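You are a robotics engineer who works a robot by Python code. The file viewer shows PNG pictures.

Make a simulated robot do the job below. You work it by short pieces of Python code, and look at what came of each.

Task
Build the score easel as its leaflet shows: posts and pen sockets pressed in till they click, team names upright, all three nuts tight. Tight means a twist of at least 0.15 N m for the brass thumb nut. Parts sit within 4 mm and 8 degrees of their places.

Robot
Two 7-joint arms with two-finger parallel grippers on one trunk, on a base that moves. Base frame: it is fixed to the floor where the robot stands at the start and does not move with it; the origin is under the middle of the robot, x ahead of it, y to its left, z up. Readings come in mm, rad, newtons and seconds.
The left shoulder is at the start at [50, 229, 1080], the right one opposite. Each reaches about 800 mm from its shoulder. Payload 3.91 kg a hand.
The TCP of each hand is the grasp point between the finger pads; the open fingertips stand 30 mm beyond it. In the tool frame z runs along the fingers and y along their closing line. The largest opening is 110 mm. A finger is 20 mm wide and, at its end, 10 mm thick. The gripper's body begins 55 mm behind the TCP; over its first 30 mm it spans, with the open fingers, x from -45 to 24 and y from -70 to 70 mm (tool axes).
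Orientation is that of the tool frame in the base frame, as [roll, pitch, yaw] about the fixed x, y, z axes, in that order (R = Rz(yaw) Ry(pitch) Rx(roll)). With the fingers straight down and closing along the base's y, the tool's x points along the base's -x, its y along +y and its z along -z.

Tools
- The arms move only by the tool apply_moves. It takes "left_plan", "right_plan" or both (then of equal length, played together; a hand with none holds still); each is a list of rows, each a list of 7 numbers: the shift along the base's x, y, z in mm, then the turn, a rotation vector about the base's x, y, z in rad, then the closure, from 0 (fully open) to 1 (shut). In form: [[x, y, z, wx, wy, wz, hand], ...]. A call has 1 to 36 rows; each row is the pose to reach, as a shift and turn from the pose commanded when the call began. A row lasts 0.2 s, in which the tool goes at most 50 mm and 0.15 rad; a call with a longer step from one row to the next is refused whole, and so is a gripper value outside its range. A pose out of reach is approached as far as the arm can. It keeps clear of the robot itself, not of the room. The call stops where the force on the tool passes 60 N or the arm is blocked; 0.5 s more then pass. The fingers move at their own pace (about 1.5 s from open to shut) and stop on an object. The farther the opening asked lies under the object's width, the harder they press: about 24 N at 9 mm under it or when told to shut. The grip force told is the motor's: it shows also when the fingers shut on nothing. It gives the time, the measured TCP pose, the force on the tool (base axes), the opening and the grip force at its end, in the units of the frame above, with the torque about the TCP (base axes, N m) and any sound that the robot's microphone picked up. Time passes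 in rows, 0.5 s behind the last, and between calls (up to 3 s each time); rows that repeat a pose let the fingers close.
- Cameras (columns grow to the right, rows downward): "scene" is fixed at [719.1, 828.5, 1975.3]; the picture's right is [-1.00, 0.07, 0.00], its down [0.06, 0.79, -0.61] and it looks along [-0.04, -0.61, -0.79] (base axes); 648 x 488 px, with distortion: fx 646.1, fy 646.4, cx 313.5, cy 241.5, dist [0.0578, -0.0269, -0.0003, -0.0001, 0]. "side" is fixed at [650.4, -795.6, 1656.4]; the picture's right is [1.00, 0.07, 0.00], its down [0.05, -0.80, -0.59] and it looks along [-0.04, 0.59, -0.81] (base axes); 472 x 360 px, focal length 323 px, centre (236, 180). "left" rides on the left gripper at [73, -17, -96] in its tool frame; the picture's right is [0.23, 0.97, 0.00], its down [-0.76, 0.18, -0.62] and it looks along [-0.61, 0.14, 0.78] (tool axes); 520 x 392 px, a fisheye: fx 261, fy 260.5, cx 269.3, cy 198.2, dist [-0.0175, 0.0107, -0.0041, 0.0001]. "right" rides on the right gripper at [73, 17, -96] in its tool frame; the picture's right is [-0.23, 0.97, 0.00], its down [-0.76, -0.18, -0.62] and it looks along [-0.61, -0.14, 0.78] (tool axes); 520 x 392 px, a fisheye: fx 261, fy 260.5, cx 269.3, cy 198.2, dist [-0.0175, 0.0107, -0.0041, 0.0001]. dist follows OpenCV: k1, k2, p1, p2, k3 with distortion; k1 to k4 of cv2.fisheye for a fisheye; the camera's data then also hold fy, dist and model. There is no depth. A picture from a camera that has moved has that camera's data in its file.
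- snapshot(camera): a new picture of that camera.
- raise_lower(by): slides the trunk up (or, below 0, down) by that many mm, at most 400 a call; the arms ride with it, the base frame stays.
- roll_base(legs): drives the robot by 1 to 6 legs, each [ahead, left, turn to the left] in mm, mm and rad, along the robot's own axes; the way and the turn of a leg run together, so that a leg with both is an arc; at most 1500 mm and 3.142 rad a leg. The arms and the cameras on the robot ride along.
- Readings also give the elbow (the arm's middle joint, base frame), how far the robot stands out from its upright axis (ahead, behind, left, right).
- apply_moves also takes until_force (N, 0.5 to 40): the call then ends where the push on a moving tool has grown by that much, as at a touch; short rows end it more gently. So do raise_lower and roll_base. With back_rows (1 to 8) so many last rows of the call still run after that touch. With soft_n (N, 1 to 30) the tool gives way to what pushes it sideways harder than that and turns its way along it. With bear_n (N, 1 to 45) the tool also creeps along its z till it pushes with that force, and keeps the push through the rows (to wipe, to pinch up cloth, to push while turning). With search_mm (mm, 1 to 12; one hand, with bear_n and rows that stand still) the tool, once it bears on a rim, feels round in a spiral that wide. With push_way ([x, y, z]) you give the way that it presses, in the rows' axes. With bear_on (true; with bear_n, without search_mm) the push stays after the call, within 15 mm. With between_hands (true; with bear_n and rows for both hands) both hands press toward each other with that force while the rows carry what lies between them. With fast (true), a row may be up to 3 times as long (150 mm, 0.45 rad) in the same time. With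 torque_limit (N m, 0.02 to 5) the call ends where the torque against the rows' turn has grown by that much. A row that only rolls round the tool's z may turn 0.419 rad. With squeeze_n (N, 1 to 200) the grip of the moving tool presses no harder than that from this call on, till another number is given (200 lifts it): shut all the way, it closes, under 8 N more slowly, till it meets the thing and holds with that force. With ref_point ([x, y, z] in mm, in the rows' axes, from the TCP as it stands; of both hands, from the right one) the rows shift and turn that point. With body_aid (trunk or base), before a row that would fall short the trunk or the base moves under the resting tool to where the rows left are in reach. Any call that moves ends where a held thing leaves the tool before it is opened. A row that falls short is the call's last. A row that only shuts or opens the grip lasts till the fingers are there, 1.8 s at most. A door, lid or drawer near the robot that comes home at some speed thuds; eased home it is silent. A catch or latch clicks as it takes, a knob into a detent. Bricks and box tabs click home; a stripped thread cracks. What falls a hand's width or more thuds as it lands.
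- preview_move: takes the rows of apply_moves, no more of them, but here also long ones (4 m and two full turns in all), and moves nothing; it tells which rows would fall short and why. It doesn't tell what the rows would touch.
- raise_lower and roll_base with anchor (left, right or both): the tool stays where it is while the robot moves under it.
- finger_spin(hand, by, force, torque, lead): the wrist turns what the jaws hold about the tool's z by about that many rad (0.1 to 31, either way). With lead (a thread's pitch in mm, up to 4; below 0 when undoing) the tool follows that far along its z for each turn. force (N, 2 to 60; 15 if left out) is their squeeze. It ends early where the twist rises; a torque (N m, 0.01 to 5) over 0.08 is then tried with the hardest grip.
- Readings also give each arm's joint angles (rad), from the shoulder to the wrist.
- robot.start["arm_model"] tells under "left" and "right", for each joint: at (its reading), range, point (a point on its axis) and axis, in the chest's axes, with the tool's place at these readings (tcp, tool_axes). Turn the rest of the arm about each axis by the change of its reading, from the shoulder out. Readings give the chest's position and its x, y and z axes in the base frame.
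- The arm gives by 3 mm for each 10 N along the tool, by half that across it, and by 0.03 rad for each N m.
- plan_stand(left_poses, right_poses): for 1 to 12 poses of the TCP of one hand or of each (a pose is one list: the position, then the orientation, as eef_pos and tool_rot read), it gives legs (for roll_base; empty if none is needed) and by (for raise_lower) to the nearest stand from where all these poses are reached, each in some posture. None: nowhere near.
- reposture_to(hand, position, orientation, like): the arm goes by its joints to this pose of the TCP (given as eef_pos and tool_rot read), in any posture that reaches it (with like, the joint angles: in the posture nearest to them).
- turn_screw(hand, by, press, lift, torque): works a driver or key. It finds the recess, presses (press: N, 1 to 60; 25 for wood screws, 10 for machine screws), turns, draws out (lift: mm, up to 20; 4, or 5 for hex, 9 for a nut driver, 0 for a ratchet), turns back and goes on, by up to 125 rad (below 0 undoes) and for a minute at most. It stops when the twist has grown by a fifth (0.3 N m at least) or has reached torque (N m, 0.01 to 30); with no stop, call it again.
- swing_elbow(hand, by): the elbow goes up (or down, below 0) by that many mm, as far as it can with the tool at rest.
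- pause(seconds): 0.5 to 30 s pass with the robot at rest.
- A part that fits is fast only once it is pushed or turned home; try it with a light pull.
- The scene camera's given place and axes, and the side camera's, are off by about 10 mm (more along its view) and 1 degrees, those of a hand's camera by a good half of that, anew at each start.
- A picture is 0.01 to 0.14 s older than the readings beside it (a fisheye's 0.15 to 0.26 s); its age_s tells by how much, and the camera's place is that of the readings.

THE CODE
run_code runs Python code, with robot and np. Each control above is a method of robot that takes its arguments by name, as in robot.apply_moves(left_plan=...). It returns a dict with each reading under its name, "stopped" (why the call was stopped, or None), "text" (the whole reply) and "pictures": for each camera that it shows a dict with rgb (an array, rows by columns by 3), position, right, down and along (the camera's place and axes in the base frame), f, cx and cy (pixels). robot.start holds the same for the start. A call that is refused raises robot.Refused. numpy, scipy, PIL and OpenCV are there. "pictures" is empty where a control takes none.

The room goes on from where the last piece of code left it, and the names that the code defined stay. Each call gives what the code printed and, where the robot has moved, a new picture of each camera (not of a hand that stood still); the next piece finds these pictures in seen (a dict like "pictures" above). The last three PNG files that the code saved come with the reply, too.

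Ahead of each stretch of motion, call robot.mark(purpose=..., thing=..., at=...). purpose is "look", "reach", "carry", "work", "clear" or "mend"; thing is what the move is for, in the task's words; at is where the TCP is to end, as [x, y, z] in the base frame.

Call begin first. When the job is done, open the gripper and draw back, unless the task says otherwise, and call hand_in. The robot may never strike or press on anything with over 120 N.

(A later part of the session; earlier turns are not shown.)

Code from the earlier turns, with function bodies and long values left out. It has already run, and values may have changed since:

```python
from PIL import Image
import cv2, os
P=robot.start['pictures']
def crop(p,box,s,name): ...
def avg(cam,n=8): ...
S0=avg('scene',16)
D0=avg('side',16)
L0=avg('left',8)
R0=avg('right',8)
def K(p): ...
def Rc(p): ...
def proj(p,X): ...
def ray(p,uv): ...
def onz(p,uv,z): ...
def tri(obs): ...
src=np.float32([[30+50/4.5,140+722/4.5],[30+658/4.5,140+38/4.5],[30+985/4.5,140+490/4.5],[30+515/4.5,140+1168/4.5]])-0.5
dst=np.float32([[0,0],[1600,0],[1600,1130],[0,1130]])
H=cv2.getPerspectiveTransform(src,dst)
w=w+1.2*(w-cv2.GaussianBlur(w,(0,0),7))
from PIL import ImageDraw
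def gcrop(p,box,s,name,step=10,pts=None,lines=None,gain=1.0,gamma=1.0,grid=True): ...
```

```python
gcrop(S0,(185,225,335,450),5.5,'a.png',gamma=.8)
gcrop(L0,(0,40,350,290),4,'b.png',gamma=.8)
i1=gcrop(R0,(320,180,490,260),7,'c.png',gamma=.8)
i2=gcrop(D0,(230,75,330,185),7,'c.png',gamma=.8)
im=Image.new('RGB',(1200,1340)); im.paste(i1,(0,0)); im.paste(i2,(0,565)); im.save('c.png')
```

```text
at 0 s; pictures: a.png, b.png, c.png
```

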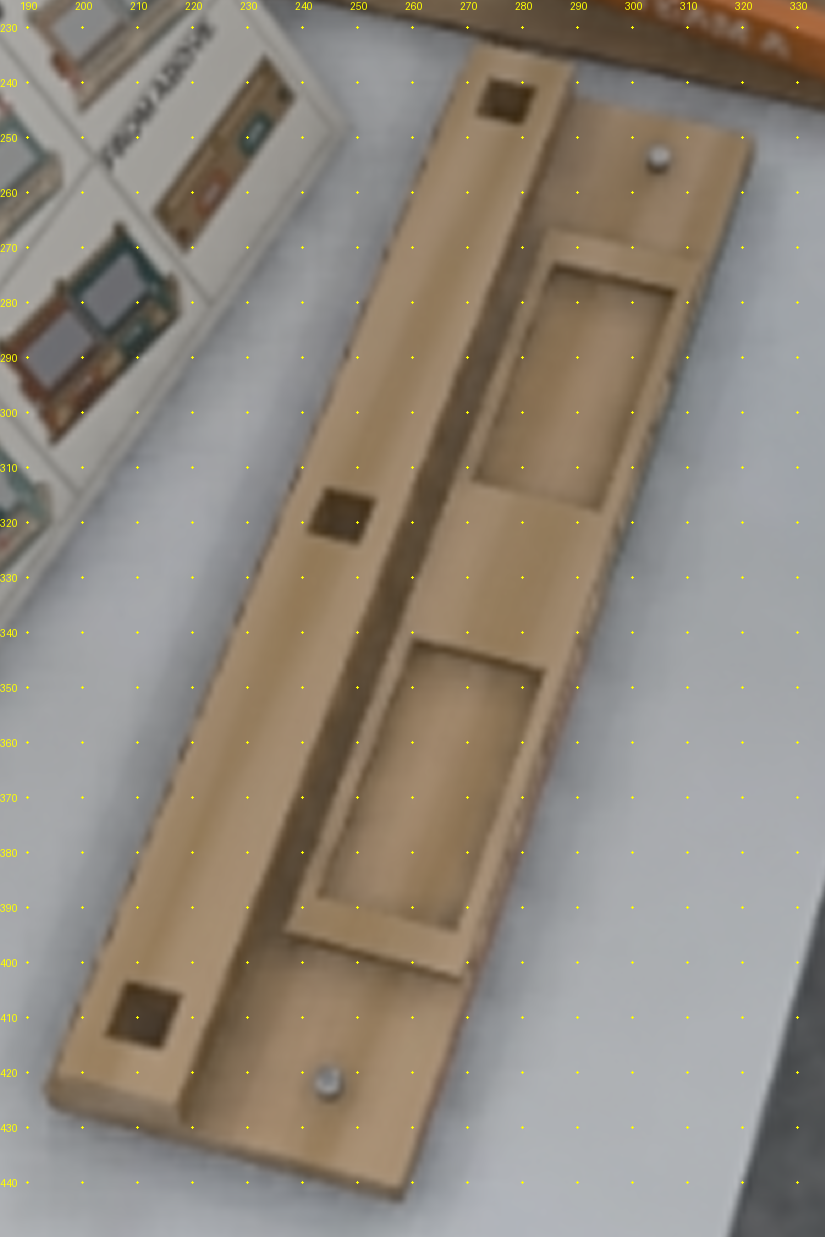

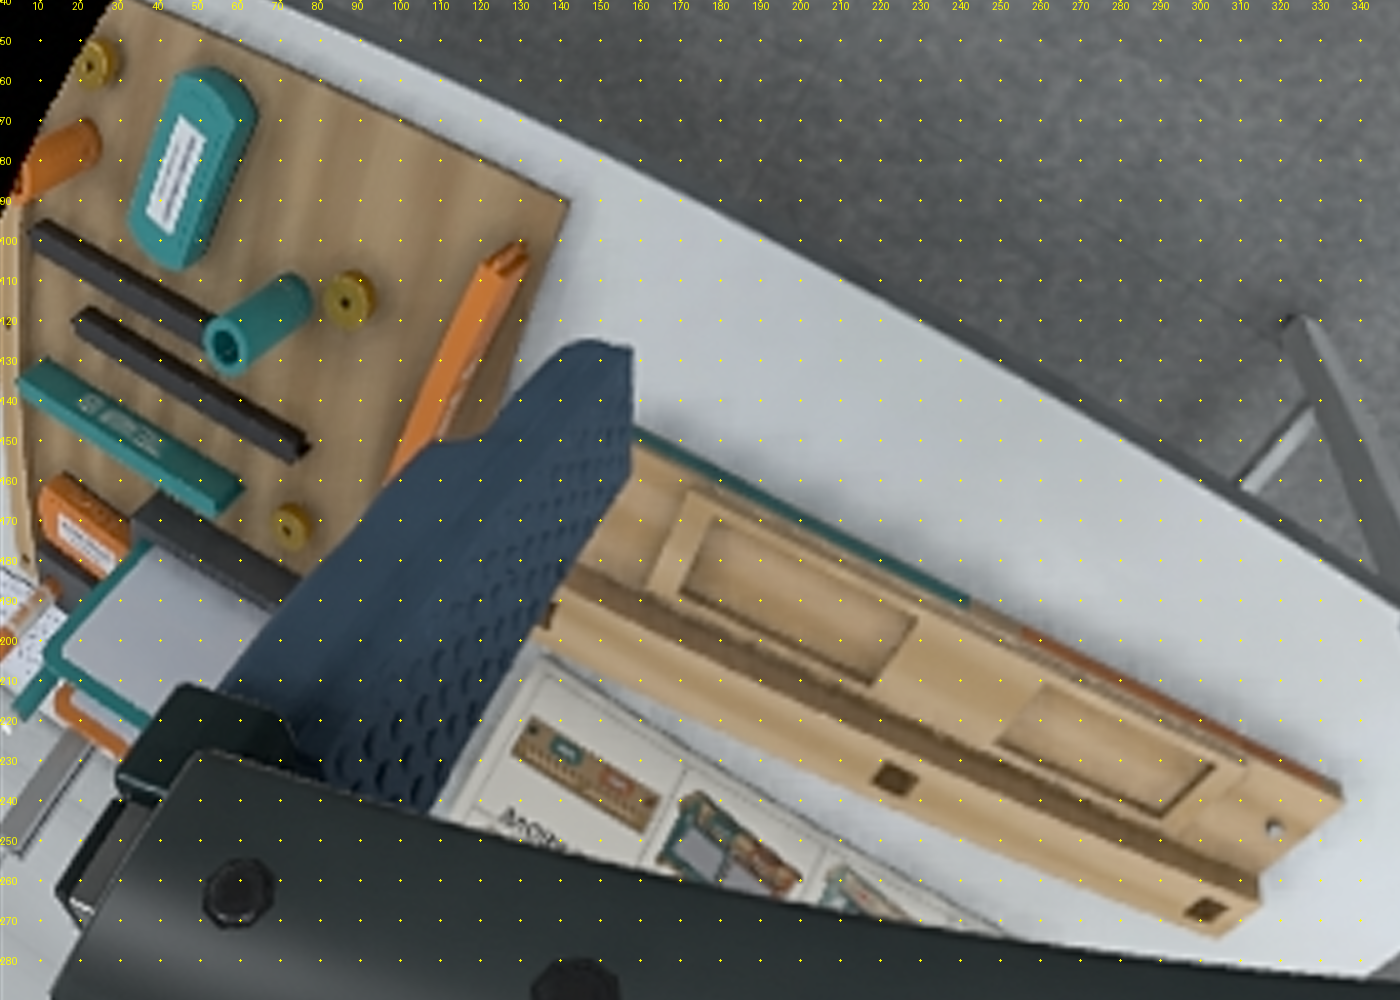

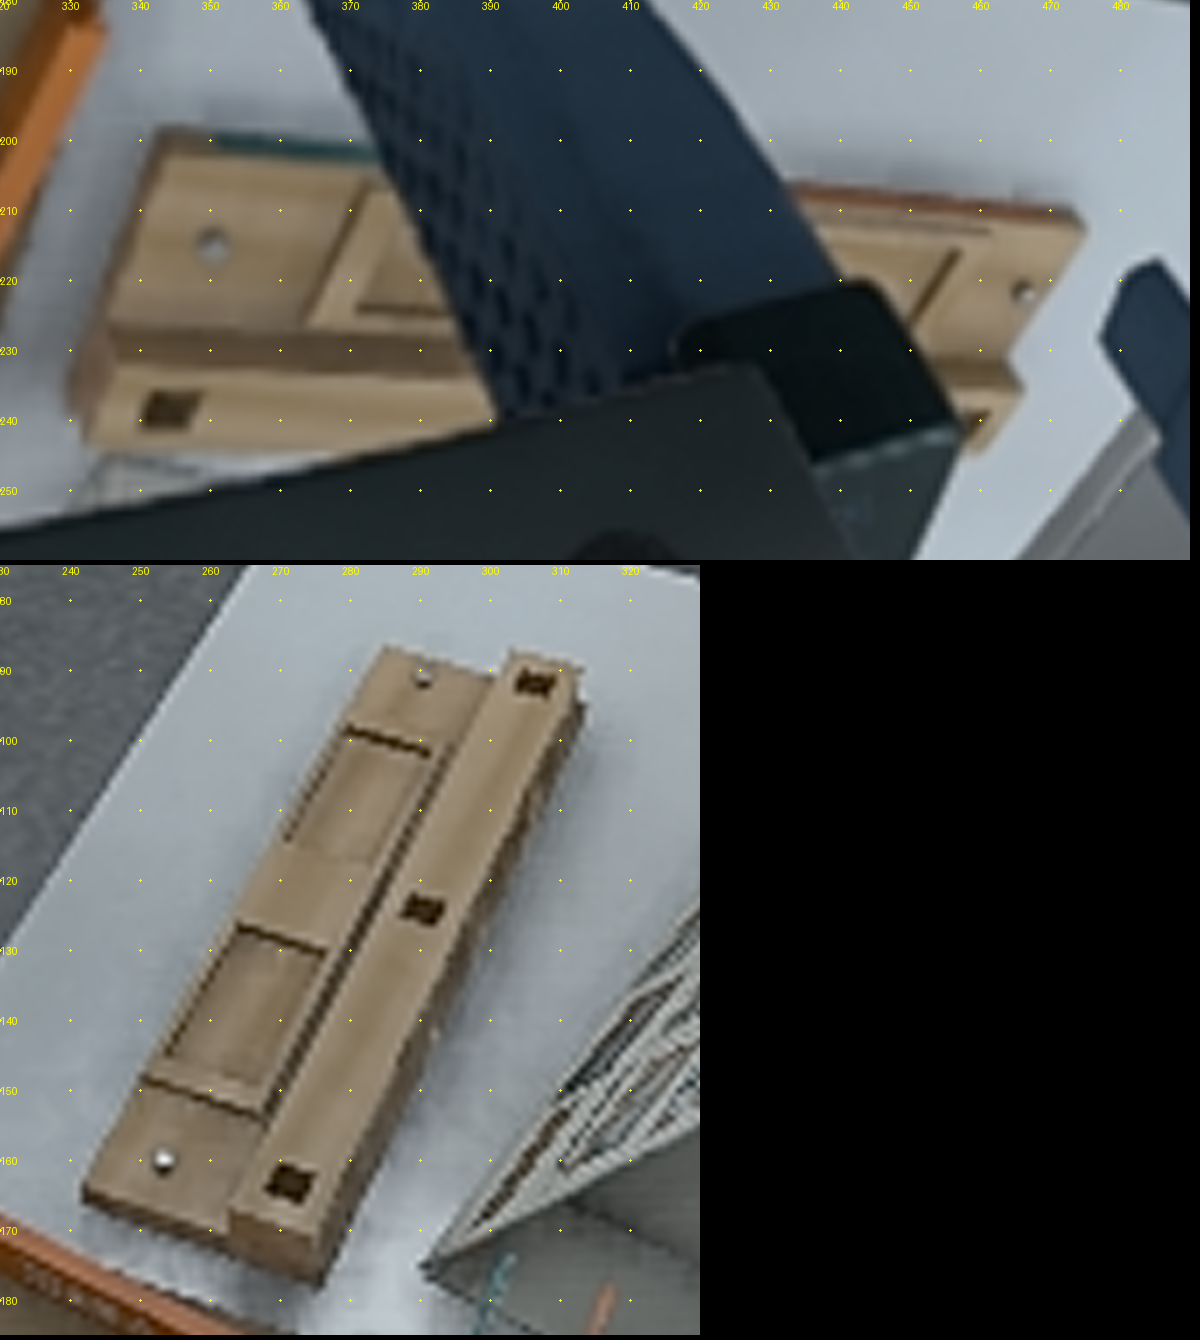

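```python
from scipy.spatial.transform import Rotation as Rot
from scipy.optimize import least_squares
from scipy.sparse import lil_matrix
VIEWS={'S0':('scene',S0),'D0':('side',D0),'R0':('right',R0),'L0':('left',L0)}
OBS={}
OBS['S0']=dict(nut1=(374.8,154.3),nut2=(334.7,209.5),nut3=(274.3,192.3),sockO=(356.8,136.8),sockT=(329.9,183.7),cap1=(386.5,139),cap2=(311.7,125.3),trayc=(361.3,250.2),holeR=(276.9,243.35),holeM=(247,318.8),holeL=(211.2,409.5),pegR=(304.75,253.5),pegL=(244.6,421.4),penO=(234.2,87),penT=(227.7,99.2),studT=(192.7,123),studO=(204.3,104.5),studG=(214.2,85.8))
OBS['D0']=dict(nut1=(180.8,236.5),nut2=(227,189.5),nut3=(270.5,210.2),sockO=(193.5,239.3),sockT=(227.8,194.7),cap1=(163.8,255),cap2=(229,284.3),trayc=(215,165),holeR=(271.3,163.2),pegR=(253.5,160),penO=(311,280.3),penT=(316.5,261.8),studT=(344.5,182.8),studO=(338.3,203.3),studG=(330.7,227.5),holeM=(290.4,124.3),holeL=(306.3,92),pegL=(290.4,91))
OBS['R0']=dict(nut1=(197,171.7),nut2=(292.3,199.3),nut3=(276.7,245.2),sockO=(190.3,203),sockT=(272.3,218.3),cap1=(166,162),cap2=(176.7,230),trayc=(338.3,165.3),holeR=(344.5,238.5),pegR=(350.5,215.2),pegL=(466.3,222))
OBS['L0']=dict(nut1=(22.5,56.5),nut2=(86.3,115.5),nut3=(71.8,172.5),sockT=(56.3,126.8),trayc=(142.8,90.3),holeM=(223.8,234.8),holeL=(301.5,267.5),pegL=(318.8,247))
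CAMS=['scene','side','right','left']
CAL={c:np.zeros(6) for c in CAMS}
def corr(p,e):
    q=dict(p); R=Rc(p)
    q['position']=np.array(p['position'],float)+e[:3]@R
    R2=Rot.from_rotvec(e[3:6]).as_matrix().T@R
    q['right'],q['down'],q['along']=R2
    return q
def C(name):
    c,p=VIEWS[name]; return corr(p,CAL[c])
SAMEZ=[['nut1','nut2','nut3'],['sockO','sockT'],['cap1','cap2'],['holeR','holeM','holeL'],['pegR','pegL'],['penO','penT'],['studT','studO','studG']]
KNOWN={}   # name -> (xyz, sigma xyz)
PTS={}; VE={}
def bundle(verbose=True,vs=(0.4,0.0012)):
    global PTS
    names=sorted({n for v in OBS.values() for n in v})
    names=[n for n in names if sum(n in v for v in OBS.values())>=2 or n in KNOWN]
    X0=[]
    for n in names:
        o=[(C(v),OBS[v][n]) for v in OBS if n in OBS[v]]
        X0.append(tri(o)[0] if len(o)>1 else np.array(KNOWN[n][0],float))
    hv=[v for v in OBS if VIEWS[v][0] in('left','right')]
    x0=np.concatenate([np.concatenate([CAL[c] for c in CAMS]),np.ravel(X0),np.zeros(6*len(hv))])
    ix={n:i for i,n in enumerate(names)}; N=len(names)
    def f(x,det=False):
        E={c:x[6*i:6*i+6] for i,c in enumerate(CAMS)}; X=x[24:24+3*N].reshape(-1,3); V=dict(zip(hv,x[24+3*N:].reshape(-1,6))); r=[];D={}
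        for v,o in OBS.items():
            c,p=VIEWS[v]; ns=[n for n in o if n in ix]
            if not ns: continue
            e=proj(corr(p,E[c]+V.get(v,0)),X[[ix[n] for n in ns]])-np.array([o[n] for n in ns]); r.append(e.ravel()/0.35); D[v]=(ns,e)
        if det: return D
        for c in CAMS:
            s=(7,0.012) if c in('scene','side') else (4,0.007)
            r.append(E[c]/np.array([s[0]]*3+[s[1]]*3))
        for v in hv: r.append(V[v]/np.array([vs[0]]*3+[vs[1]]*3))
        for g in SAMEZ:
            g=[n for n in g if n in ix]
            if len(g)>1: z=X[[ix[n] for n in g],2]; r.append((z-z.mean())/0.2)
        for n,(k,s) in KNOWN.items():
            if n in ix: r.append((X[ix[n]]-k)/np.array(s))
        return np.concatenate(r)
    s=least_squares(f,x0,x_scale='jac',loss='soft_l1',f_scale=2)
    for i,c in enumerate(CAMS): CAL[c]=s.x[6*i:6*i+6]
    PTS=dict(zip(names,s.x[24:24+3*N].reshape(-1,3)))
    for v,e in zip(hv,s.x[24+3*N:].reshape(-1,6)): VE[v]=e
    cov=np.linalg.inv(s.jac.T@s.jac); sd=np.sqrt(np.diag(cov))
    if verbose:
        for i,c in enumerate(CAMS): print(c,CAL[c][:3],np.degrees(CAL[c][3:]).round(2).tolist(),'sd',sd[6*i:6*i+3])
        for n in names: print(n,PTS[n],sd[24+3*ix[n]:27+3*ix[n]])
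        for v,(ns,e) in f(s.x,True).items(): print(v,'rms %.2f'%np.sqrt((e**2).mean()),[(n,x.round(1).tolist()) for n,x in zip(ns,e) if np.abs(x).max()>0.7])
bundle()
```

```text
scene [6.5 0.3 7.3] [0.08, -0.21, 0.34] sd [6.  5.5 6.6]
side [ 6.6  5.7 -4.6] [-0.21, 0.19, -0.45] sd [5.4 5.1 5. ]
right [ 1.3 -0.5 -7.9] [-0.14, -0.14, 0.77] sd [3.  3.2 3.7]
left [0.3 1.2 4.9] [0.09, 0.03, -0.38] sd [2.9 3.1 3.7]
cap1 [ 428.6 -441.2  771.3] [3.8 3.8 4.9]
cap2 [ 623.8 -512.2  771.3] [4.2 4.1 4.9]
holeL [876.7 298.8 794.7] [4.6 3.9 4.6]
holeM [806.  102.9 794.6] [4.1 3.4 4.6]
holeR [735.  -92.8 794.7] [3.9 3.2 4.6]
nut1 [ 468.4 -381.4  775.7] [3.7 3.6 4.7]
nut2 [ 590.6 -201.2  775.7] [3.6 3.1 4.7]
nut3 [ 735.  -269.5  775.6] [4.1 3.5 4.7]
pegL [814.1 321.2 778.3] [4.4 3.8 4.7]
pegR [672.8 -70.9 778.3] [3.8 3.1 4.7]
penO [ 821.7 -530.2  899.3] [4.6 4.3 4.4]
penT [ 838.2 -483.2  899.3] [4.6 4.2 4.4]
sockO [ 514.6 -407.3  817.4] [3.7 3.7 4.5]
sockT [ 598.6 -249.1  817.4] [3.6 3.2 4.5]
studG [ 858.8 -431.3  984.8] [4.5 4.2 4. ]
studO [ 882.2 -364.1  984.9] [4.4 4.1 4. ]
studT [ 905.8 -301.3  985. ] [4.4 4.1 4. ]
trayc [538.  -86.4 756.2] [3.5 3.  4.8]
S0 rms 0.16 []
D0 rms 0.16 []
R0 rms 0.09 []
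L0 rms 0.12 []
at 0 s; pictures: none, as the robot has not moved
```

```python
d=PTS['holeL']-PTS['holeR']; TH=-np.arctan2(d[0],d[1]); print(np.degrees(TH))
RT=Rot.from_euler('z',TH).as_matrix()
def T(X): return np.array(X,float)@RT      # base -> table (u,v,z)
def B(X): return np.array(X,float)@RT.T    # table -> base
for n,x in PTS.items(): print(n,T(x))
gcrop(S0,(390,0,648,488),3,'a.png',step=20,gamma=.6)
gcrop(D0,(0,0,240,280),5,'b.png',step=20,gamma=.6)
gcrop(D0,(270,30,472,270),5,'c.png',step=10,gamma=.7)
print('table edge',T(onz(C('S0'),[(428,55),(310,486)],753)))
```

```text
-19.89449725139177
cap1 [ 553.1 -269.   771.3]
cap2 [ 760.9 -269.3  771.3]
holeL [722.7 579.3 794.7]
holeM [722.9 371.1 794.6]
holeR [722.7 162.9 794.7]
nut1 [ 570.2 -199.2  775.7]
nut2 [623.9  11.8 775.7]
nut3 [782.8  -3.3 775.6]
pegL [656.2 579.  778.3]
pegR [656.7 162.3 778.3]
penO [ 953.1 -218.9  899.3]
penT [ 952.6 -169.1  899.3]
sockO [ 622.5 -207.9  817.4]
sockT [647.7 -30.6 817.4]
studG [ 954.4 -113.3  984.8]
studO [953.4 -42.2 984.9]
studT [954.3  25.  985. ]
trayc [535.3 101.8 756.2]
table edge [[ 508.4 -684.5  753. ]
 [ 505.6  653.7  753. ]]
at 0 s; pictures: a.png, b.png, c.png
```

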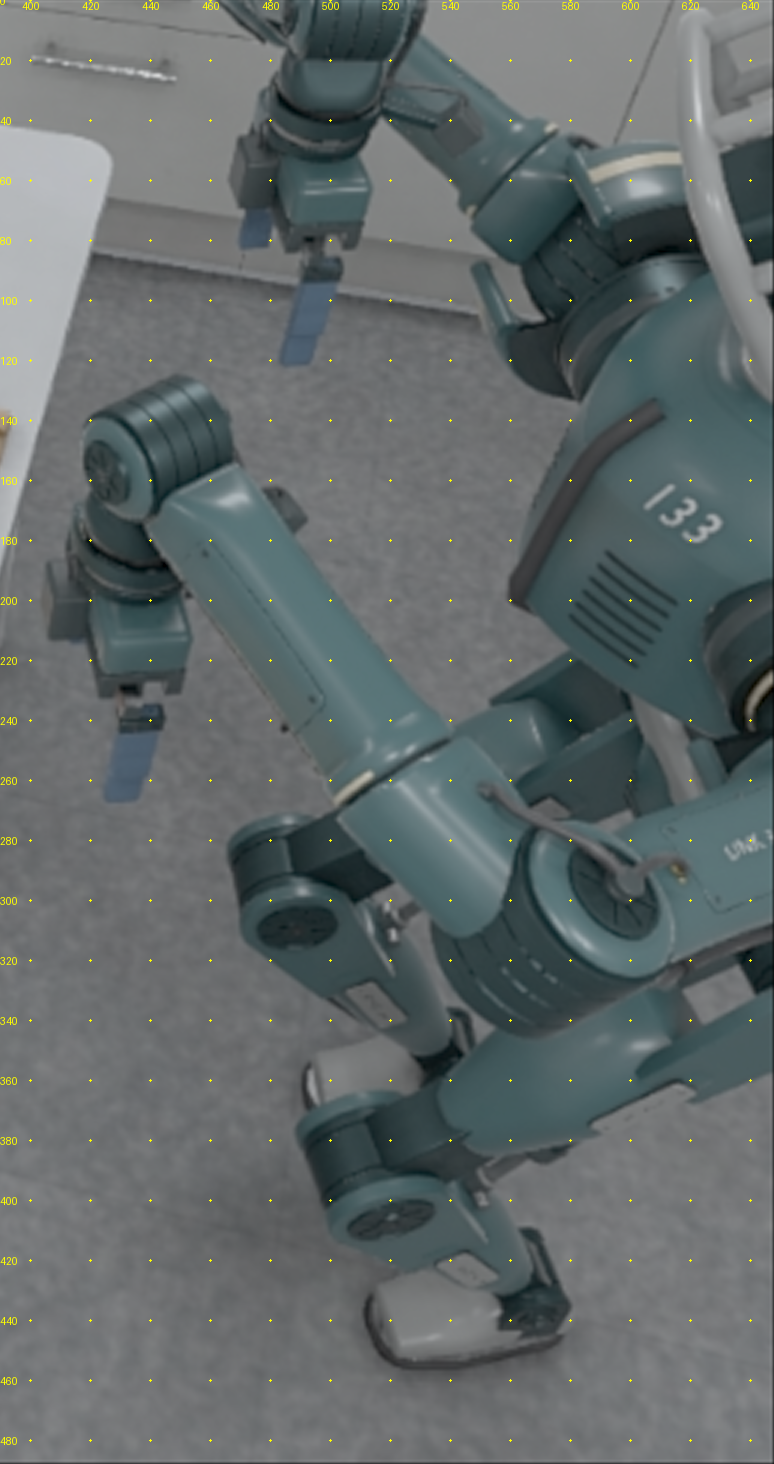

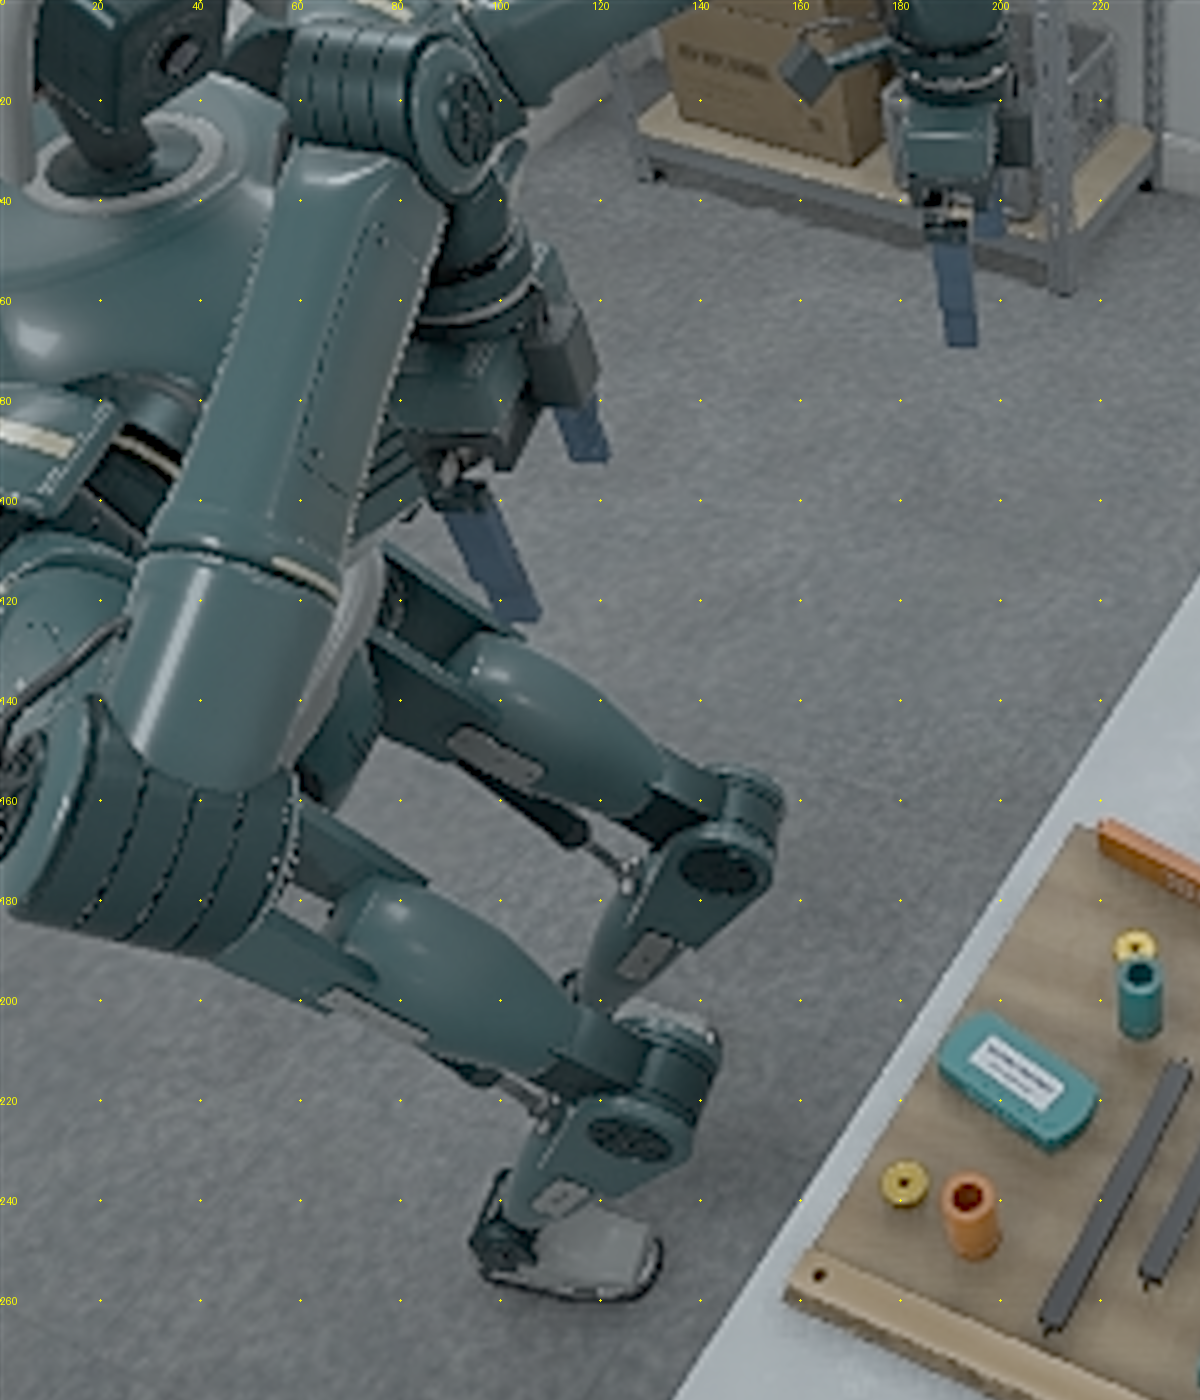

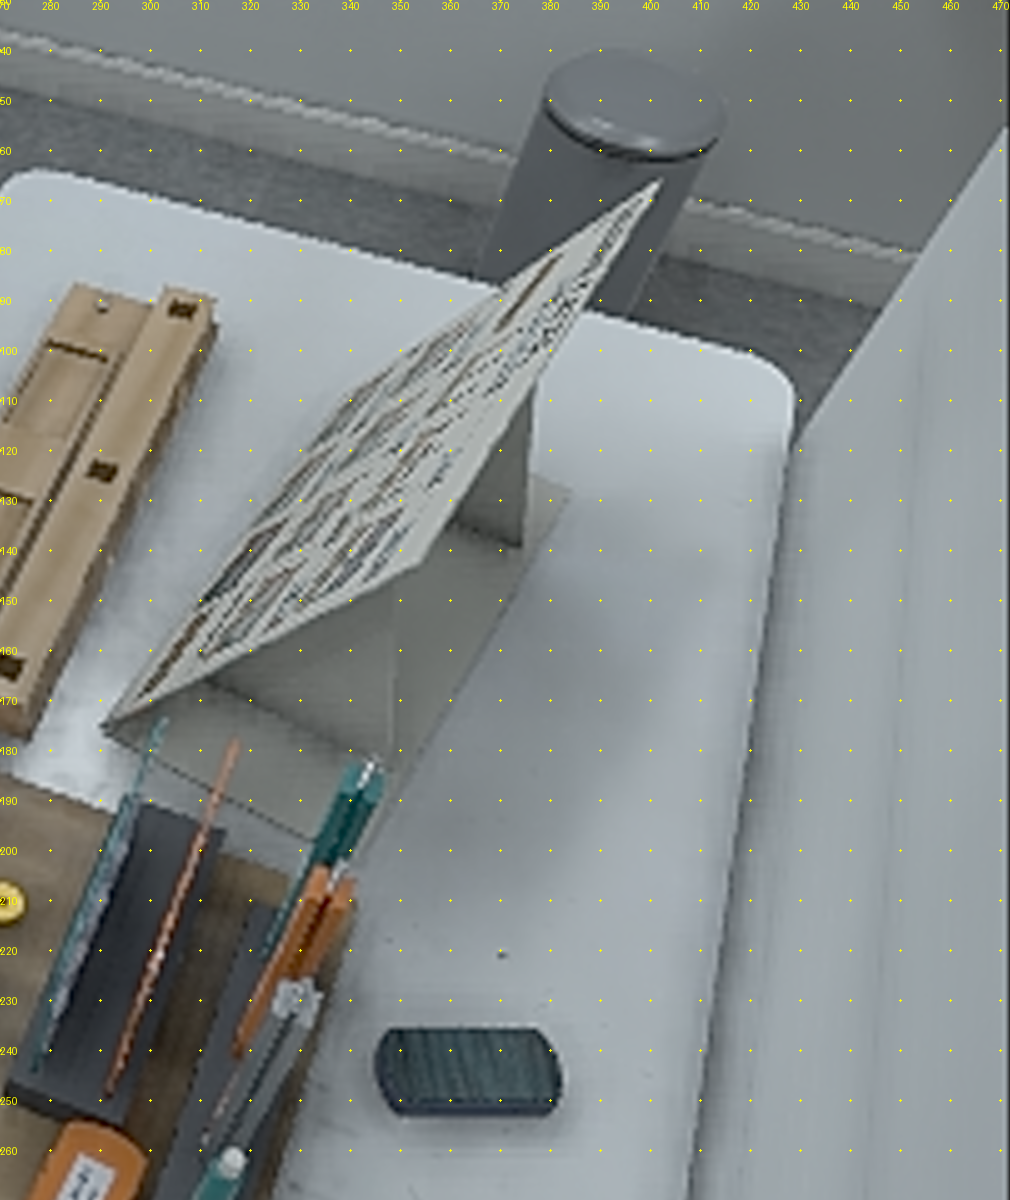

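```python
def t2(**k):
    X,e=tri([(C(v),uv) for v,uv in k.items()]); return X,e
def show(n,**k):
    X,e=t2(**k); print(n,'base',X,'table',T(X),e); return X
show('leafTL',S0=(40.6,299.9),D0=(402.3,65.5))
show('leafTR',S0=(175.7,147.9),D0=(353.5,143))
show('leafBR',S0=(248.4,248.4),D0=(290,175.5))
print('leafBL',T(onz(C('S0'),[(143.9,399)],756)))
show('kneeR',S0=(484,290),D0=(131,217))
show('kneeL',S0=(512,390),D0=(147,166))
show('camL',S0=(486,168),D0=(161.5,13.5))
print('chest front', [ (z,onz(C('S0'),[(560,197)],z)) for z in (900,950,1000,1050)])
print('table feet',T(onz(C('R0'),[(150,85),(408,112)],0)), T(onz(C('L0'),[(324,120)],0)))
show('boardT top L',S0=(237,175),D0=(302.8,173.8))
show('boardO top L',S0=(218,172),D0=(317,178))
for z in (880,890,900,910): print(z,T(onz(C('S0'),[(262,123),(244.7,120),(237,175),(218,172)],z)).tolist())
show('hdrO near',S0=(351,233.3),D0=(220.5,164.5),R0=(332.5,183.5))
show('hdrO far',S0=(280,211),D0=(268,189.5),R0=(303.5,241.5))
show('hdrT L',S0=(279.7,174.5),D0=(265.3,220.5),R0=(259.3,248))
show('hdrT R',S0=(299.5,126.7),D0=(242,275.5),R0=(187.5,241.5))
show('rail1 L',S0=(317,185),D0=(235.7,212.7),R0=(259.5,216.7))
show('rail1 R',S0=(334.8,135.3),D0=(210.3,263.5),R0=(183.5,210.7))
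show('rail2 L',S0=(296,195.3),D0=(254.3,205.3),R0=(277.7,229.7))
show('rail2 R',S0=(315.8,146.3),D0=(230.3,254),R0=(204.5,224))
show('erT',S0=(356,174.3),D0=(203.3,214.7),R0=(238.7,188))
show('erO',D0=(284.8,271.8),R0=(212.5,266.3),L0=(21.3,176))
```

```text
leafTL base [1144.4  173.3 1019.5] table [1017.2  552.4 1019.5] [[-0.5, -0.2], [-0.3, 0.1]]
leafTR base [ 933.3 -190.2 1018.1] table [ 942.3  138.7 1018.1] [[-0.5, -0.1], [-0.4, 0.0]]
leafBR base [ 803.6 -112.7  757.2] table [794.  167.5 757.2] [[-0.0, -0.0], [-0.0, -0.0]]
leafBL [[870.8 579.2 756. ]]
kneeR base [ 169.8 -150.5  448.6] table [210.9 -83.8 448.6] [[-0.4, 0.1], [-0.3, -0.1]]
kneeL base [165.8 142.6 430.5] table [107.4 190.5 430.5] [[-0.3, 0.1], [-0.2, -0.0]]
camL base [ 381.9   95.8 1199.2] table [ 326.5  220.  1199.2] [[-2.8, 1.1], [-1.6, -0.8]]
chest front [(900, array([[107.6, -89.3, 900. ]])), (950, array([[135.8, -46.6, 950. ]])), (1000, array([[ 164.1,   -3.8, 1000. ]])), (1050, array([[ 192.4,   38.9, 1050. ]]))]
table feet [[ 583.1 -637.9    0. ]
 [ 574.9  710.5    0. ]] [[569.4 696.5   0. ]]
boardT top L base [ 816.7 -214.3  901.7] table [840.9  76.4 901.7] [[-0.5, -0.1], [-0.4, -0.0]]
boardO top L base [ 858.6 -226.7  901.9] table [884.5  79.  901.9] [[0.1, 0.0], [0.0, -0.0]]
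880 [[848.9671302344242, -128.00425923273357, 880.0], [894.2165893354502, -127.10968650055885, 880.0], [848.8662599417135, 57.08872214671947, 880.0], [894.8693216264868, 59.68657767643523, 880.0]]
890 [[844.7459417782949, -117.48473187522403, 890.0], [889.580005369318, -116.59837142897932, 890.0], [844.6459974870772, 65.90907353780587, 890.0], [890.2267454989382, 68.48308043940285, 890.0]]
900 [[840.5247533221657, -106.9652045177142, 900.0], [884.9434214031855, -106.08705635739958, 900.0], [840.4257350324409, 74.72942492889226, 900.0], [885.5841693713894, 77.27958320237047, 900.0]]
910 [[836.3035648660364, -96.44567716020443, 910.0], [880.3068374370531, -95.57574128581999, 910.0], [836.2054725778046, 83.5497763199788, 910.0], [880.9415932438408, 86.07608596533794, 910.0]]
hdrO near base [ 560.2 -109.8  790.6] table [564.1  87.4 790.6] [[0.5, 0.7], [-0.2, 0.1], [-0.2, 1.1]]
hdrO far base [ 724.8 -197.7  786.7] table [748.8  60.8 786.7] [[-0.5, -0.0], [-0.2, -0.2], [-0.2, -0.2]]
hdrT L base [ 719.  -314.3  789.4] table [783.  -50.9 789.4] [[0.1, 0.6], [0.1, -0.4], [-0.8, 0.2]]
hdrT R base [ 657.7 -491.3  786.8] table [ 785.6 -238.2  786.8] [[0.2, 0.1], [-0.2, 0.3], [0.3, 0.4]]
rail1 L base [ 626.4 -286.6  774.1] table [686.5 -56.3 774.1] [[0.3, 0.1], [0.1, 0.1], [0.0, 0.3]]
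rail1 R base [ 565.  -459.8  776.2] table [ 687.8 -240.1  776.2] [[0.2, 0.6], [-0.5, 0.3], [0.2, 0.9]]
rail2 L base [ 682.1 -255.   773.7] table [728.2  -7.7 773.7] [[-0.0, 0.6], [-0.5, 0.2], [-0.1, 0.8]]
rail2 R base [ 619.3 -426.1  773.9] table [ 727.3 -189.9  773.9] [[0.0, 0.1], [-0.4, 0.3], [0.4, 0.5]]
erT base [ 526.6 -306.1  783.5] table [ 599.3 -108.6  783.5] [[-0.0, 0.3], [-0.0, -0.1], [-0.3, 0.2]]
erO base [ 776.1 -469.8  783.4] table [ 889.6 -177.7  783.4] [[0.0, -0.1], [-0.1, 0.1], [0.1, -0.1]]
at 0 s; pictures: none, as the robot has not moved
```

```python
AM=robot.start['arm_model']
def fk(h,q):
    m=AM[h]; R=np.eye(3); t=np.zeros(3); pts=[]; axs=[]
    for i in range(7):
        p=np.array(m['point'][i]); a=np.array(m['axis'][i]); a=a/np.linalg.norm(a)
        pts.append(R@p+t); axs.append(R@a)
        Ri=Rot.from_rotvec(a*(q[i]-m['at'][i])).as_matrix()
        t=t+R@(p-Ri@p); R=R@Ri
    return R@np.array(m['tcp'])+t, R@np.array(m['tool_axes']).T, np.array(pts), np.array(axs)
def ik(h,p,R,q0,it=80):
    rg=np.array(AM[h]['range']); q=np.array(q0,float); mid=rg.mean(1); hw=(rg[:,1]-rg[:,0])/2
    for k in range(it):
        x,Rx,pts,ax=fk(h,q)
        e=np.concatenate([(p-x)/300,Rot.from_matrix(R@Rx.T).as_rotvec()])
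        J=np.vstack([np.cross(ax,x-pts).T/300,ax.T])
        Jp=J.T@np.linalg.inv(J@J.T+1e-3*np.eye(6))
        n=-((q-mid)/hw)**5*0.3*(k<it-15)
        dq=Jp@e+(np.eye(7)-np.linalg.pinv(J)@J)@n
        dq*=min(1,0.3/np.abs(dq).max()); q=np.clip(q+dq,rg[:,0]+.03,rg[:,1]-.03)
    x,Rx,pts,ax=fk(h,q)
    return q,np.linalg.norm(p-x),np.linalg.norm(Rot.from_matrix(R@Rx.T).as_rotvec()),np.min(np.minimum(q-rg[:,0],rg[:,1]-q)),pts
RDOWN=np.diag([-1.,1,-1])
def ORI(yaw=0,tilt=0,side=0):
    # base-frame tool rotation; yaw (deg) from table's u; tilt: fingers lean away from the camera side; side: about tool x
    return RT@Rot.from_euler('z',yaw,degrees=True).as_matrix()@Rot.from_euler('y',-tilt,degrees=True).as_matrix()@Rot.from_euler('x',side,degrees=True).as_matrix()@RDOWN
KEY=[('postG',(954,-113,945),0,15),('postG up',(954,-113,1105),0,15),('postO',(954,-42,945),0,15),('holeL',(723,579,945),0,15),('holeM',(723,371,945),0,15),('holeR',(723,163,945),0,15),
('rail pick',(687,-170,792),90,0),('railL hi',(723,455,1020),90,0),('railL lo',(723,455,827),90,0),('railR lo',(723,245,827),90,0),
('boardO',(885,-14,905),90,0),('boardL hi',(723,475,1120),90,0),('hdrT',(784,-145,800),90,0),('hdrO',(656,74,800),0,0),('cap',(761,-269,792),0,0),('cap pl',(723,371,1000),90,0),
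('nut1',(570,-199,795),0,0),('nutL',(723,579,1015),45,0),('sockO',(622,-208,815),0,20),('pegL',(656,579,825),0,20),('penO',(953,-219,880),0,40),('penO pl',(656,579,890),0,40),('erO',(890,-178,795),0,0)]
def test(u0,v0,hd,zc,verbose=False):
    Rb=Rot.from_euler('z',TH+np.radians(hd)).as_matrix(); c=B([u0,v0,zc]); out=[]
    for n,p,y,t in KEY:
        q,e,er,mg,pts=ik('right',Rb.T@(B(p)-c),Rb.T@ORI(y,t),AM['right']['at'],60)
        out.append((n,e,er,mg,q,pts))
        if verbose: print('%-10s e %.0f er %.2f mg %.2f'%(n,e,er,mg),np.round(q,2).tolist(),'elbow',pts[3])
    return [(o[0],round(o[1])) for o in out if o[1]>2 or o[2]>.02]
for u0,v0,hd in [(340,250,0),(340,300,0),(330,200,20),(330,250,20),(300,200,20),(300,180,35)]:
    print(u0,v0,hd,test(u0,v0,hd,1150))
def pose6(p,R): return list(map(float,B(p)))+list(map(float,Rot.from_matrix(R).as_euler('xyz')))
for sel in ([0,1,2,3,4,5],[6,7,8,9,10,11],[0,3,6,8,11,14,17,19,20,21,22]):
    r=robot.plan_stand(right_poses=[pose6(KEY[i][1],ORI(*KEY[i][2:])) for i in sel]); print(r if r is None else r.get('text',r))
```

```text
340 250 0 [('holeL', 236), ('rail pick', 0), ('railL hi', 17), ('railL lo', 38), ('railR lo', 0), ('boardO', 0), ('boardL hi', 81), ('hdrT', 0), ('cap', 0), ('cap pl', 0), ('nutL', 229), ('pegL', 245), ('penO pl', 249), ('erO', 0)]
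340 300 0 [('postG up', 0), ('holeL', 146), ('rail pick', 0), ('railL hi', 0), ('railL lo', 0), ('railR lo', 0), ('boardO', 0), ('boardL hi', 0), ('hdrT', 0), ('cap', 0), ('cap pl', 0), ('nutL', 159), ('pegL', 153), ('penO', 0), ('penO pl', 165), ('erO', 0)]
330 200 20 [('holeL', 109), ('rail pick', 0), ('railL hi', 0), ('railL lo', 0), ('boardO', 0), ('boardL hi', 0), ('hdrT', 0), ('nutL', 236), ('pegL', 171), ('penO pl', 176)]
330 250 20 [('holeL', 21), ('rail pick', 1), ('railL hi', 0), ('railL lo', 0), ('boardO', 0), ('boardL hi', 0), ('hdrT', 0), ('cap', 0), ('nutL', 38), ('pegL', 59), ('penO pl', 83)]
300 200 20 [('holeL', 105), ('rail pick', 0), ('railL hi', 0), ('railL lo', 0), ('railR lo', 0), ('boardO', 0), ('boardL hi', 0), ('hdrT', 0), ('cap pl', 0), ('nutL', 211), ('pegL', 201), ('penO pl', 168)]
300 180 35 [('railL hi', 0), ('railL lo', 0), ('boardO', 0), ('boardL hi', 0), ('hdrT', 0), ('cap', 0), ('nutL', 49), ('pegL', 16), ('penO pl', 35)]
legs: [[300.0, 75.0, 0.0], [0.0, 0.0, 0.524]]
by: 0.0
legs: [[375.0, 225.0, 0.0], [0.0, 0.0, 0.262]]
by: 0.0
legs: [[300.0, 0.0, 0.0], [0.0, 0.0, 1.047]]
by: 0.0
at 0 s; pictures: scene, side
```

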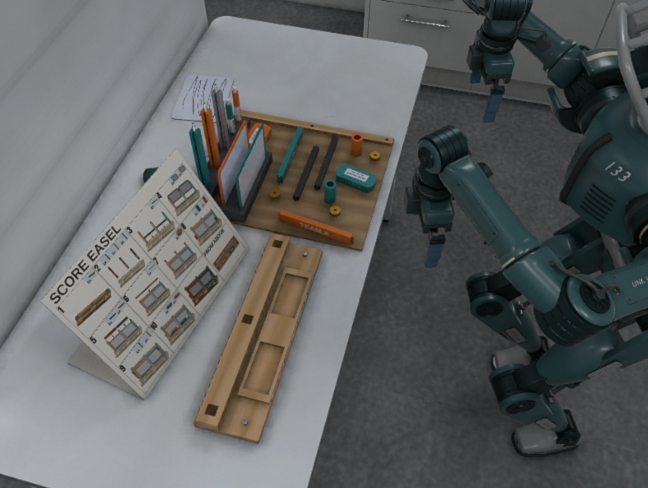

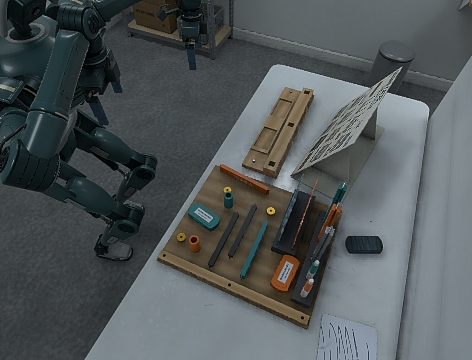

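```python
import time
def rodr(a,t):
    K_=np.array([[0,-a[2],a[1]],[a[2],0,-a[0]],[-a[1],a[0],0]]); return np.eye(3)+np.sin(t)*K_+(1-np.cos(t))*K_@K_
_M={h:(np.array(AM[h]['point']),np.array(AM[h]['axis'])/np.linalg.norm(AM[h]['axis'],axis=1)[:,None],np.array(AM[h]['at']),np.array(AM[h]['tcp']),np.array(AM[h]['tool_axes']).T) for h in AM}
def fk(h,q):
    Pp,A,at,tcp,TA=_M[h]; R=np.eye(3); t=np.zeros(3); pts=np.zeros((7,3)); axs=np.zeros((7,3))
    for i in range(7):
        pts[i]=R@Pp[i]+t; axs[i]=R@A[i]; Ri=rodr(A[i],q[i]-at[i]); t=t+R@(Pp[i]-Ri@Pp[i]); R=R@Ri
    return R@tcp+t,R@TA,pts,axs
KEY=[('postG',(954,-113,945),0,0),('postG up',(954,-113,1105),0,0),('holeL',(723,579,955),0,0),('holeR',(723,163,955),0,0),
('rail pick-',(687,-175,792),-90,0),('railL hi-',(723,448,1020),-90,0),('railL lo-',(723,448,827),-90,0),('railR lo-',(723,240,827),-90,0),
('rail pick+',(687,-120,792),90,0),('railL hi+',(723,502,1020),90,0),('railL lo+',(723,502,827),90,0),('railR lo+',(723,294,827),90,0),
('boardO-',(885,-14,905),-90,0),('boardL hi-',(723,475,1130),-90,0),('boardO+',(885,-14,905),90,0),('boardL hi+',(723,475,1130),90,0),('cap',(761,-269,792),0,0),
('nut1',(570,-199,795),0,0),('nutL',(723,579,1015),0,0),('sockO',(622,-208,815),0,20),('pegL',(656,579,825),0,20),('penO',(953,-219,880),0,20),('penO pl',(656,579,890),0,20),('erO',(890,-178,795),0,0)]
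def test(u0,v0,hd,zc,verbose=False):
    Rb=Rot.from_euler('z',TH+np.radians(hd)).as_matrix(); c=B([u0,v0,zc]); out=[]
    for n,p,y,t in KEY:
        pp=Rb.T@(B(p)-c); az=np.arctan2(pp[1]+229,pp[0]-50)
        best=None
        for j7 in (-2,0,2):
            q0=[1.2,0.7,-1.0,1.4,-0.9,1.5,j7]
            q,e,er,mg,pts=ik('right',pp,Rb.T@ORI(y,t),q0,45)
            sc=e+er*300-mg
            if best is None or sc<best[0]: best=(sc,q,e,er,mg,pts)
            if e<1 and er<.01 and mg>.15: break
        sc,q,e,er,mg,pts=best; out.append((n,e,er,mg))
        if verbose: print('%-10s e %.0f er %.2f mg %.2f'%(n,e,er,mg),np.round(q,2).tolist(),'elbow',T(Rb@pts[3]+c))
    return [(o[0],round(o[1]),round(o[2],2),round(o[3],2)) for o in out if o[1]>2 or o[2]>.02 or o[3]<.1]
t0=time.time()
for a in [(280,150,50,1200),(280,200,50,1200),(280,120,65,1200),(280,170,65,1200),(280,100,80,1200),(280,170,65,1260)]:
    print(a,test(*a))
test(280,150,65,1220,True)
print(time.time()-t0)
```

```text
(280, 150, 50, 1200) [('railL hi+', 0, np.float64(0.01), np.float64(0.03)), ('railL lo+', 0, np.float64(0.06), np.float64(0.03)), ('boardL hi+', 0, np.float64(0.0), np.float64(0.03)), ('nut1', 40, np.float64(0.09), np.float64(0.03)), ('sockO', 42, np.float64(0.09), np.float64(0.03))]
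(280, 200, 50, 1200) [('holeR', 0, np.float64(0.0), np.float64(0.09)), ('railL lo+', 0, np.float64(0.0), np.float64(0.06)), ('boardL hi+', 0, np.float64(0.0), np.float64(0.1)), ('nut1', 58, np.float64(0.12), np.float64(0.03)), ('sockO', 39, np.float64(0.08), np.float64(0.03))]
(280, 120, 65, 1200) [('holeR', 0, np.float64(0.0), np.float64(0.05)), ('rail pick+', 0, np.float64(0.0), np.float64(0.06)), ('railL lo+', 0, np.float64(0.0), np.float64(0.09)), ('cap', 26, np.float64(0.15), np.float64(0.03)), ('nut1', 0, np.float64(0.6), np.float64(0.03)), ('sockO', 165, np.float64(0.36), np.float64(0.03))]
(280, 170, 65, 1200) [('holeR', 14, np.float64(0.03), np.float64(0.03)), ('cap', 64, np.float64(0.13), np.float64(0.03)), ('nut1', 165, np.float64(0.34), np.float64(0.03)), ('sockO', 198, np.float64(0.51), np.float64(0.03))]
(280, 100, 80, 1200) [('postG', 0, np.float64(0.0), np.float64(0.07)), ('postG up', 9, np.float64(0.02), np.float64(0.03)), ('holeR', 19, np.float64(0.05), np.float64(0.03)), ('rail pick-', 131, np.float64(0.26), np.float64(0.03)), ('cap', 116, np.float64(0.11), np.float64(0.03)), ('nut1', 281, np.float64(0.71), np.float64(0.03)), ('sockO', 60, np.float64(0.61), np.float64(0.03)), ('penO', 79, np.float64(0.11), np.float64(0.03))]
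(280, 170, 65, 1260) [('holeR', 0, np.float64(0.0), np.float64(0.07)), ('rail pick+', 67, np.float64(0.12), np.float64(0.03)), ('cap', 24, np.float64(0.05), np.float64(0.03)), ('nut1', 214, np.float64(0.41), np.float64(0.03)), ('sockO', 234, np.float64(0.46), np.float64(0.03)), ('penO', 38, np.float64(0.08), np.float64(0.03))]
postG      e 0 er 0.00 mg 0.49 [-0.42, 2.07, -1.47, 1.36, 0.49, 0.76, 2.39] elbow [ 787.2   30.8 1339.7]
postG up   e 0 er 0.00 mg 0.19 [-0.35, 2.38, -1.66, 1.37, 0.47, 1.09, 2.4] elbow [ 745.5   65.3 1418.2]
holeL      e 0 er 0.00 mg 0.59 [1.47, 0.55, -1.65, 1.17, -1.59, 1.42, -1.39] elbow [ 756.4  283.9 1191.9]
holeR      e 0 er 0.00 mg 0.03 [0.67, 2.02, -1.24, 2.48, -1.77, 0.98, -1.42] elbow [ 741.2  -83.9 1315.7]
rail pick- e 80 er 0.16 mg 0.03 [0.78, 1.92, -2.54, 1.85, -1.48, -0.31, -0.86] elbow [ 743.6  -96.9 1275.7]
railL hi-  e 0 er 0.00 mg 0.48 [1.59, 0.99, -1.63, 1.8, -1.57, 1.53, 0.37] elbow [ 812.9  161.4 1222.9]
railL lo-  e 0 er 0.00 mg 0.78 [1.1, 0.88, -1.55, 1.58, -1.89, 1.23, 0.32] elbow [ 793.4  175.5 1122.6]
railR lo-  e 0 er 0.00 mg 0.37 [0.57, 1.46, -1.31, 2.14, -2.1, 1.03, 0.38] elbow [ 800.    -1.3 1179. ]
rail pick+ e 17 er 0.03 mg 0.03 [1.4, 2.54, -2.54, 1.98, -2.02, 0.53, 2.32] elbow [ 572.5 -204.4 1246. ]
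railL hi+  e 0 er 0.00 mg 0.18 [1.61, 0.83, -1.66, 1.58, -1.54, 1.51, -2.82] elbow [ 798.   211.3 1228. ]
railL lo+  e 0 er 0.00 mg 0.13 [1.25, 0.71, -1.73, 1.36, -1.74, 1.16, -2.87] elbow [ 777.   232.6 1139.2]
railR lo+  e 0 er 0.00 mg 0.26 [0.89, 1.32, -1.54, 2.04, -2.04, 1.11, -2.75] elbow [ 808.3   43.2 1159.3]
boardO-    e 0 er 0.00 mg 0.46 [0.37, 2.11, -1.54, 1.79, -0.92, 0.5, -1.14] elbow [ 737.9  -63.9 1352.5]
boardL hi- e 0 er 0.00 mg 0.35 [1.93, 0.88, -1.75, 1.64, -1.34, 1.65, 0.32] elbow [ 798.4  185.4 1290.8]
boardO+    e 0 er 0.00 mg 0.46 [0.32, 2.11, -1.53, 1.79, -0.87, 0.48, 1.97] elbow [ 740.5  -58.2 1354.9]
boardL hi+ e 0 er 0.00 mg 0.19 [1.87, 0.88, -1.67, 1.64, -1.37, 1.69, -2.81] elbow [ 800.3  187.1 1280.3]
cap        e 43 er 0.26 mg 0.03 [1.65, 2.54, -2.37, 1.34, -1.44, 0.81, -2.97] elbow [ 575.4 -203.1 1187.3]
nut1       e 173 er 0.35 mg 0.03 [1.2, 2.54, -2.54, 2.03, -2.42, 0.14, -2.17] elbow [ 576.9 -195.1 1295.1]
nutL       e 0 er 0.00 mg 0.52 [1.61, 0.57, -1.69, 1.2, -1.51, 1.49, -1.38] elbow [ 759.6  281.4 1227.7]
sockO      e 192 er 0.40 mg 0.03 [1.15, 2.54, -2.54, 2.05, -1.23, -0.33, 2.88] elbow [ 578.5 -191.5 1306.5]
pegL       e 0 er 0.00 mg 0.68 [1.28, 0.3, -1.83, 1.15, -2.02, 1.32, -0.99] elbow [ 697.8  327.6 1129.3]
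penO       e 0 er 0.00 mg 0.25 [0.69, 1.95, -2.32, 1.24, 0.61, 0.42, 1.91] elbow [ 742.8  -93.3 1289.9]
penO pl    e 0 er 0.00 mg 0.59 [1.42, 0.36, -1.84, 1.3, -1.93, 1.41, -0.97] elbow [ 715.4  325.2 1171.1]
erO        e 0 er 0.00 mg 0.83 [-0.17, 1.66, -1.74, 1.2, 0.66, 0.57, 2.11] elbow [ 789.3  -34.3 1229.2]
10.51856541633606
at 0 s; pictures: none, as the robot has not moved
```

```python
KEY=[k for k in KEY if not k[0].endswith('+')]
def f2(L): return [(a,b,float(c),float(d)) for a,b,c,d in L]
for a in [(290,230,30,1180),(290,260,30,1180),(290,200,40,1180),(290,230,40,1180),(290,170,40,1180),(290,200,40,1230),(270,190,42,1170),(310,220,35,1170)]:
    print(a,f2(test(*a)))
test(285,195,40,1180,True)
```

```text
(290, 230, 30, 1180) [('postG up', 0, 0.0, 0.09), ('pegL', 0, 0.0, 0.08), ('penO', 0, 0.13, 0.03), ('erO', 0, 0.05, 0.03)]
(290, 260, 30, 1180) [('postG', 0, 0.0, 0.03), ('postG up', 0, 0.03, 0.03), ('penO', 0, 0.05, 0.03), ('erO', 0, 0.16, 0.03)]
(290, 200, 40, 1180) [('postG up', 0, 0.0, 0.1)]
(290, 230, 40, 1180) [('erO', 0, 0.0, 0.06)]
(290, 170, 40, 1180) [('postG up', 0, 0.0, 0.07), ('pegL', 0, 0.0, 0.08)]
(290, 200, 40, 1230) [('nut1', 0, 0.0, 0.09), ('sockO', 7, 0.01, 0.03), ('erO', 0, 0.12, 0.03)]
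(270, 190, 42, 1170) [('postG up', 0, 0.0, 0.03)]
(310, 220, 35, 1170) [('postG up', 0, 0.0, 0.03), ('erO', 0, 0.02, 0.03)]
postG      e 0 er 0.00 mg 0.18 [0.86, 1.66, -1.09, 1.28, -1.45, 1.37, -2.82] elbow [ 668.6 -187.2 1193.8]
postG up   e 0 er 0.00 mg 0.07 [1.19, 1.59, -0.8, 1.22, -1.71, 1.94, -2.84] elbow [ 679.8 -177.6 1189.9]
holeL      e 0 er 0.00 mg 0.32 [1.54, -0.08, -1.66, 0.71, -1.52, 1.49, -1.65] elbow [ 678.   282.6 1168.6]
holeR      e 0 er 0.00 mg 0.18 [1.21, 1.41, -1.33, 2.33, -1.69, 1.53, -1.53] elbow [ 716.3 -137.2 1160.2]
rail pick- e 0 er 0.00 mg 0.54 [-0.0, 1.97, -1.5, 1.97, -1.59, 0.06, -0.83] elbow [ 660.4 -172.2 1281.5]
railL hi-  e 0 er 0.00 mg 0.52 [1.76, 0.43, -1.74, 1.51, -1.4, 1.49, 0.19] elbow [ 760.7  150.4 1230.4]
railL lo-  e 0 er 0.00 mg 0.70 [1.3, 0.38, -1.7, 1.37, -1.78, 1.31, 0.16] elbow [ 750.2  160.2 1099.5]
railR lo-  e 0 er 0.00 mg 0.48 [1.07, 1.04, -1.54, 2.03, -1.99, 1.33, 0.17] elbow [ 752.6  -48.3 1096.8]
boardO-    e 0 er 0.00 mg 0.79 [0.72, 1.69, -1.08, 1.72, -1.53, 1.21, -0.83] elbow [ 665.2 -189.4 1201.3]
boardL hi- e 0 er 0.00 mg 0.39 [1.99, 0.3, -1.77, 1.28, -1.17, 1.62, 0.08] elbow [ 729.6  175.2 1298.8]
cap        e 0 er 0.00 mg 0.69 [-0.25, 1.88, -1.36, 1.49, 0.15, 0.39, 2.2] elbow [ 681.7 -164.2 1252.5]
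nut1       e 0 er 0.00 mg 0.21 [0.85, 2.2, -2.36, 2.12, -2.33, 0.22, -2.1] elbow [ 531.9 -235.6 1281. ]
nutL       e 0 er 0.00 mg 0.33 [1.66, -0.07, -1.68, 0.72, -1.43, 1.56, -1.66] elbow [ 677.8  281.7 1204.7]
sockO      e 0 er 0.00 mg 0.16 [1.0, 2.36, -2.41, 2.13, -0.32, -0.2, 2.0] elbow [ 476.1 -241.9 1281.1]
pegL       e 0 er 0.00 mg 0.21 [1.31, -0.19, -1.82, 0.88, -1.99, 1.36, -1.23] elbow [ 641.1  297.9 1097.8]
penO       e 0 er 0.00 mg 0.54 [-0.52, 2.02, -0.91, 1.29, 0.27, 0.4, 2.3] elbow [ 708.2 -122.  1279.1]
penO pl    e 0 er 0.00 mg 0.25 [1.46, -0.15, -1.82, 1.02, -1.88, 1.44, -1.2] elbow [ 659.1  295.7 1142.7]
erO        e 0 er 0.00 mg 0.05 [-0.76, 1.86, -0.52, 1.26, -0.5, 0.58, 2.95] elbow [ 714.6 -135.  1225.4]
at 0 s; pictures: none, as the robot has not moved
```

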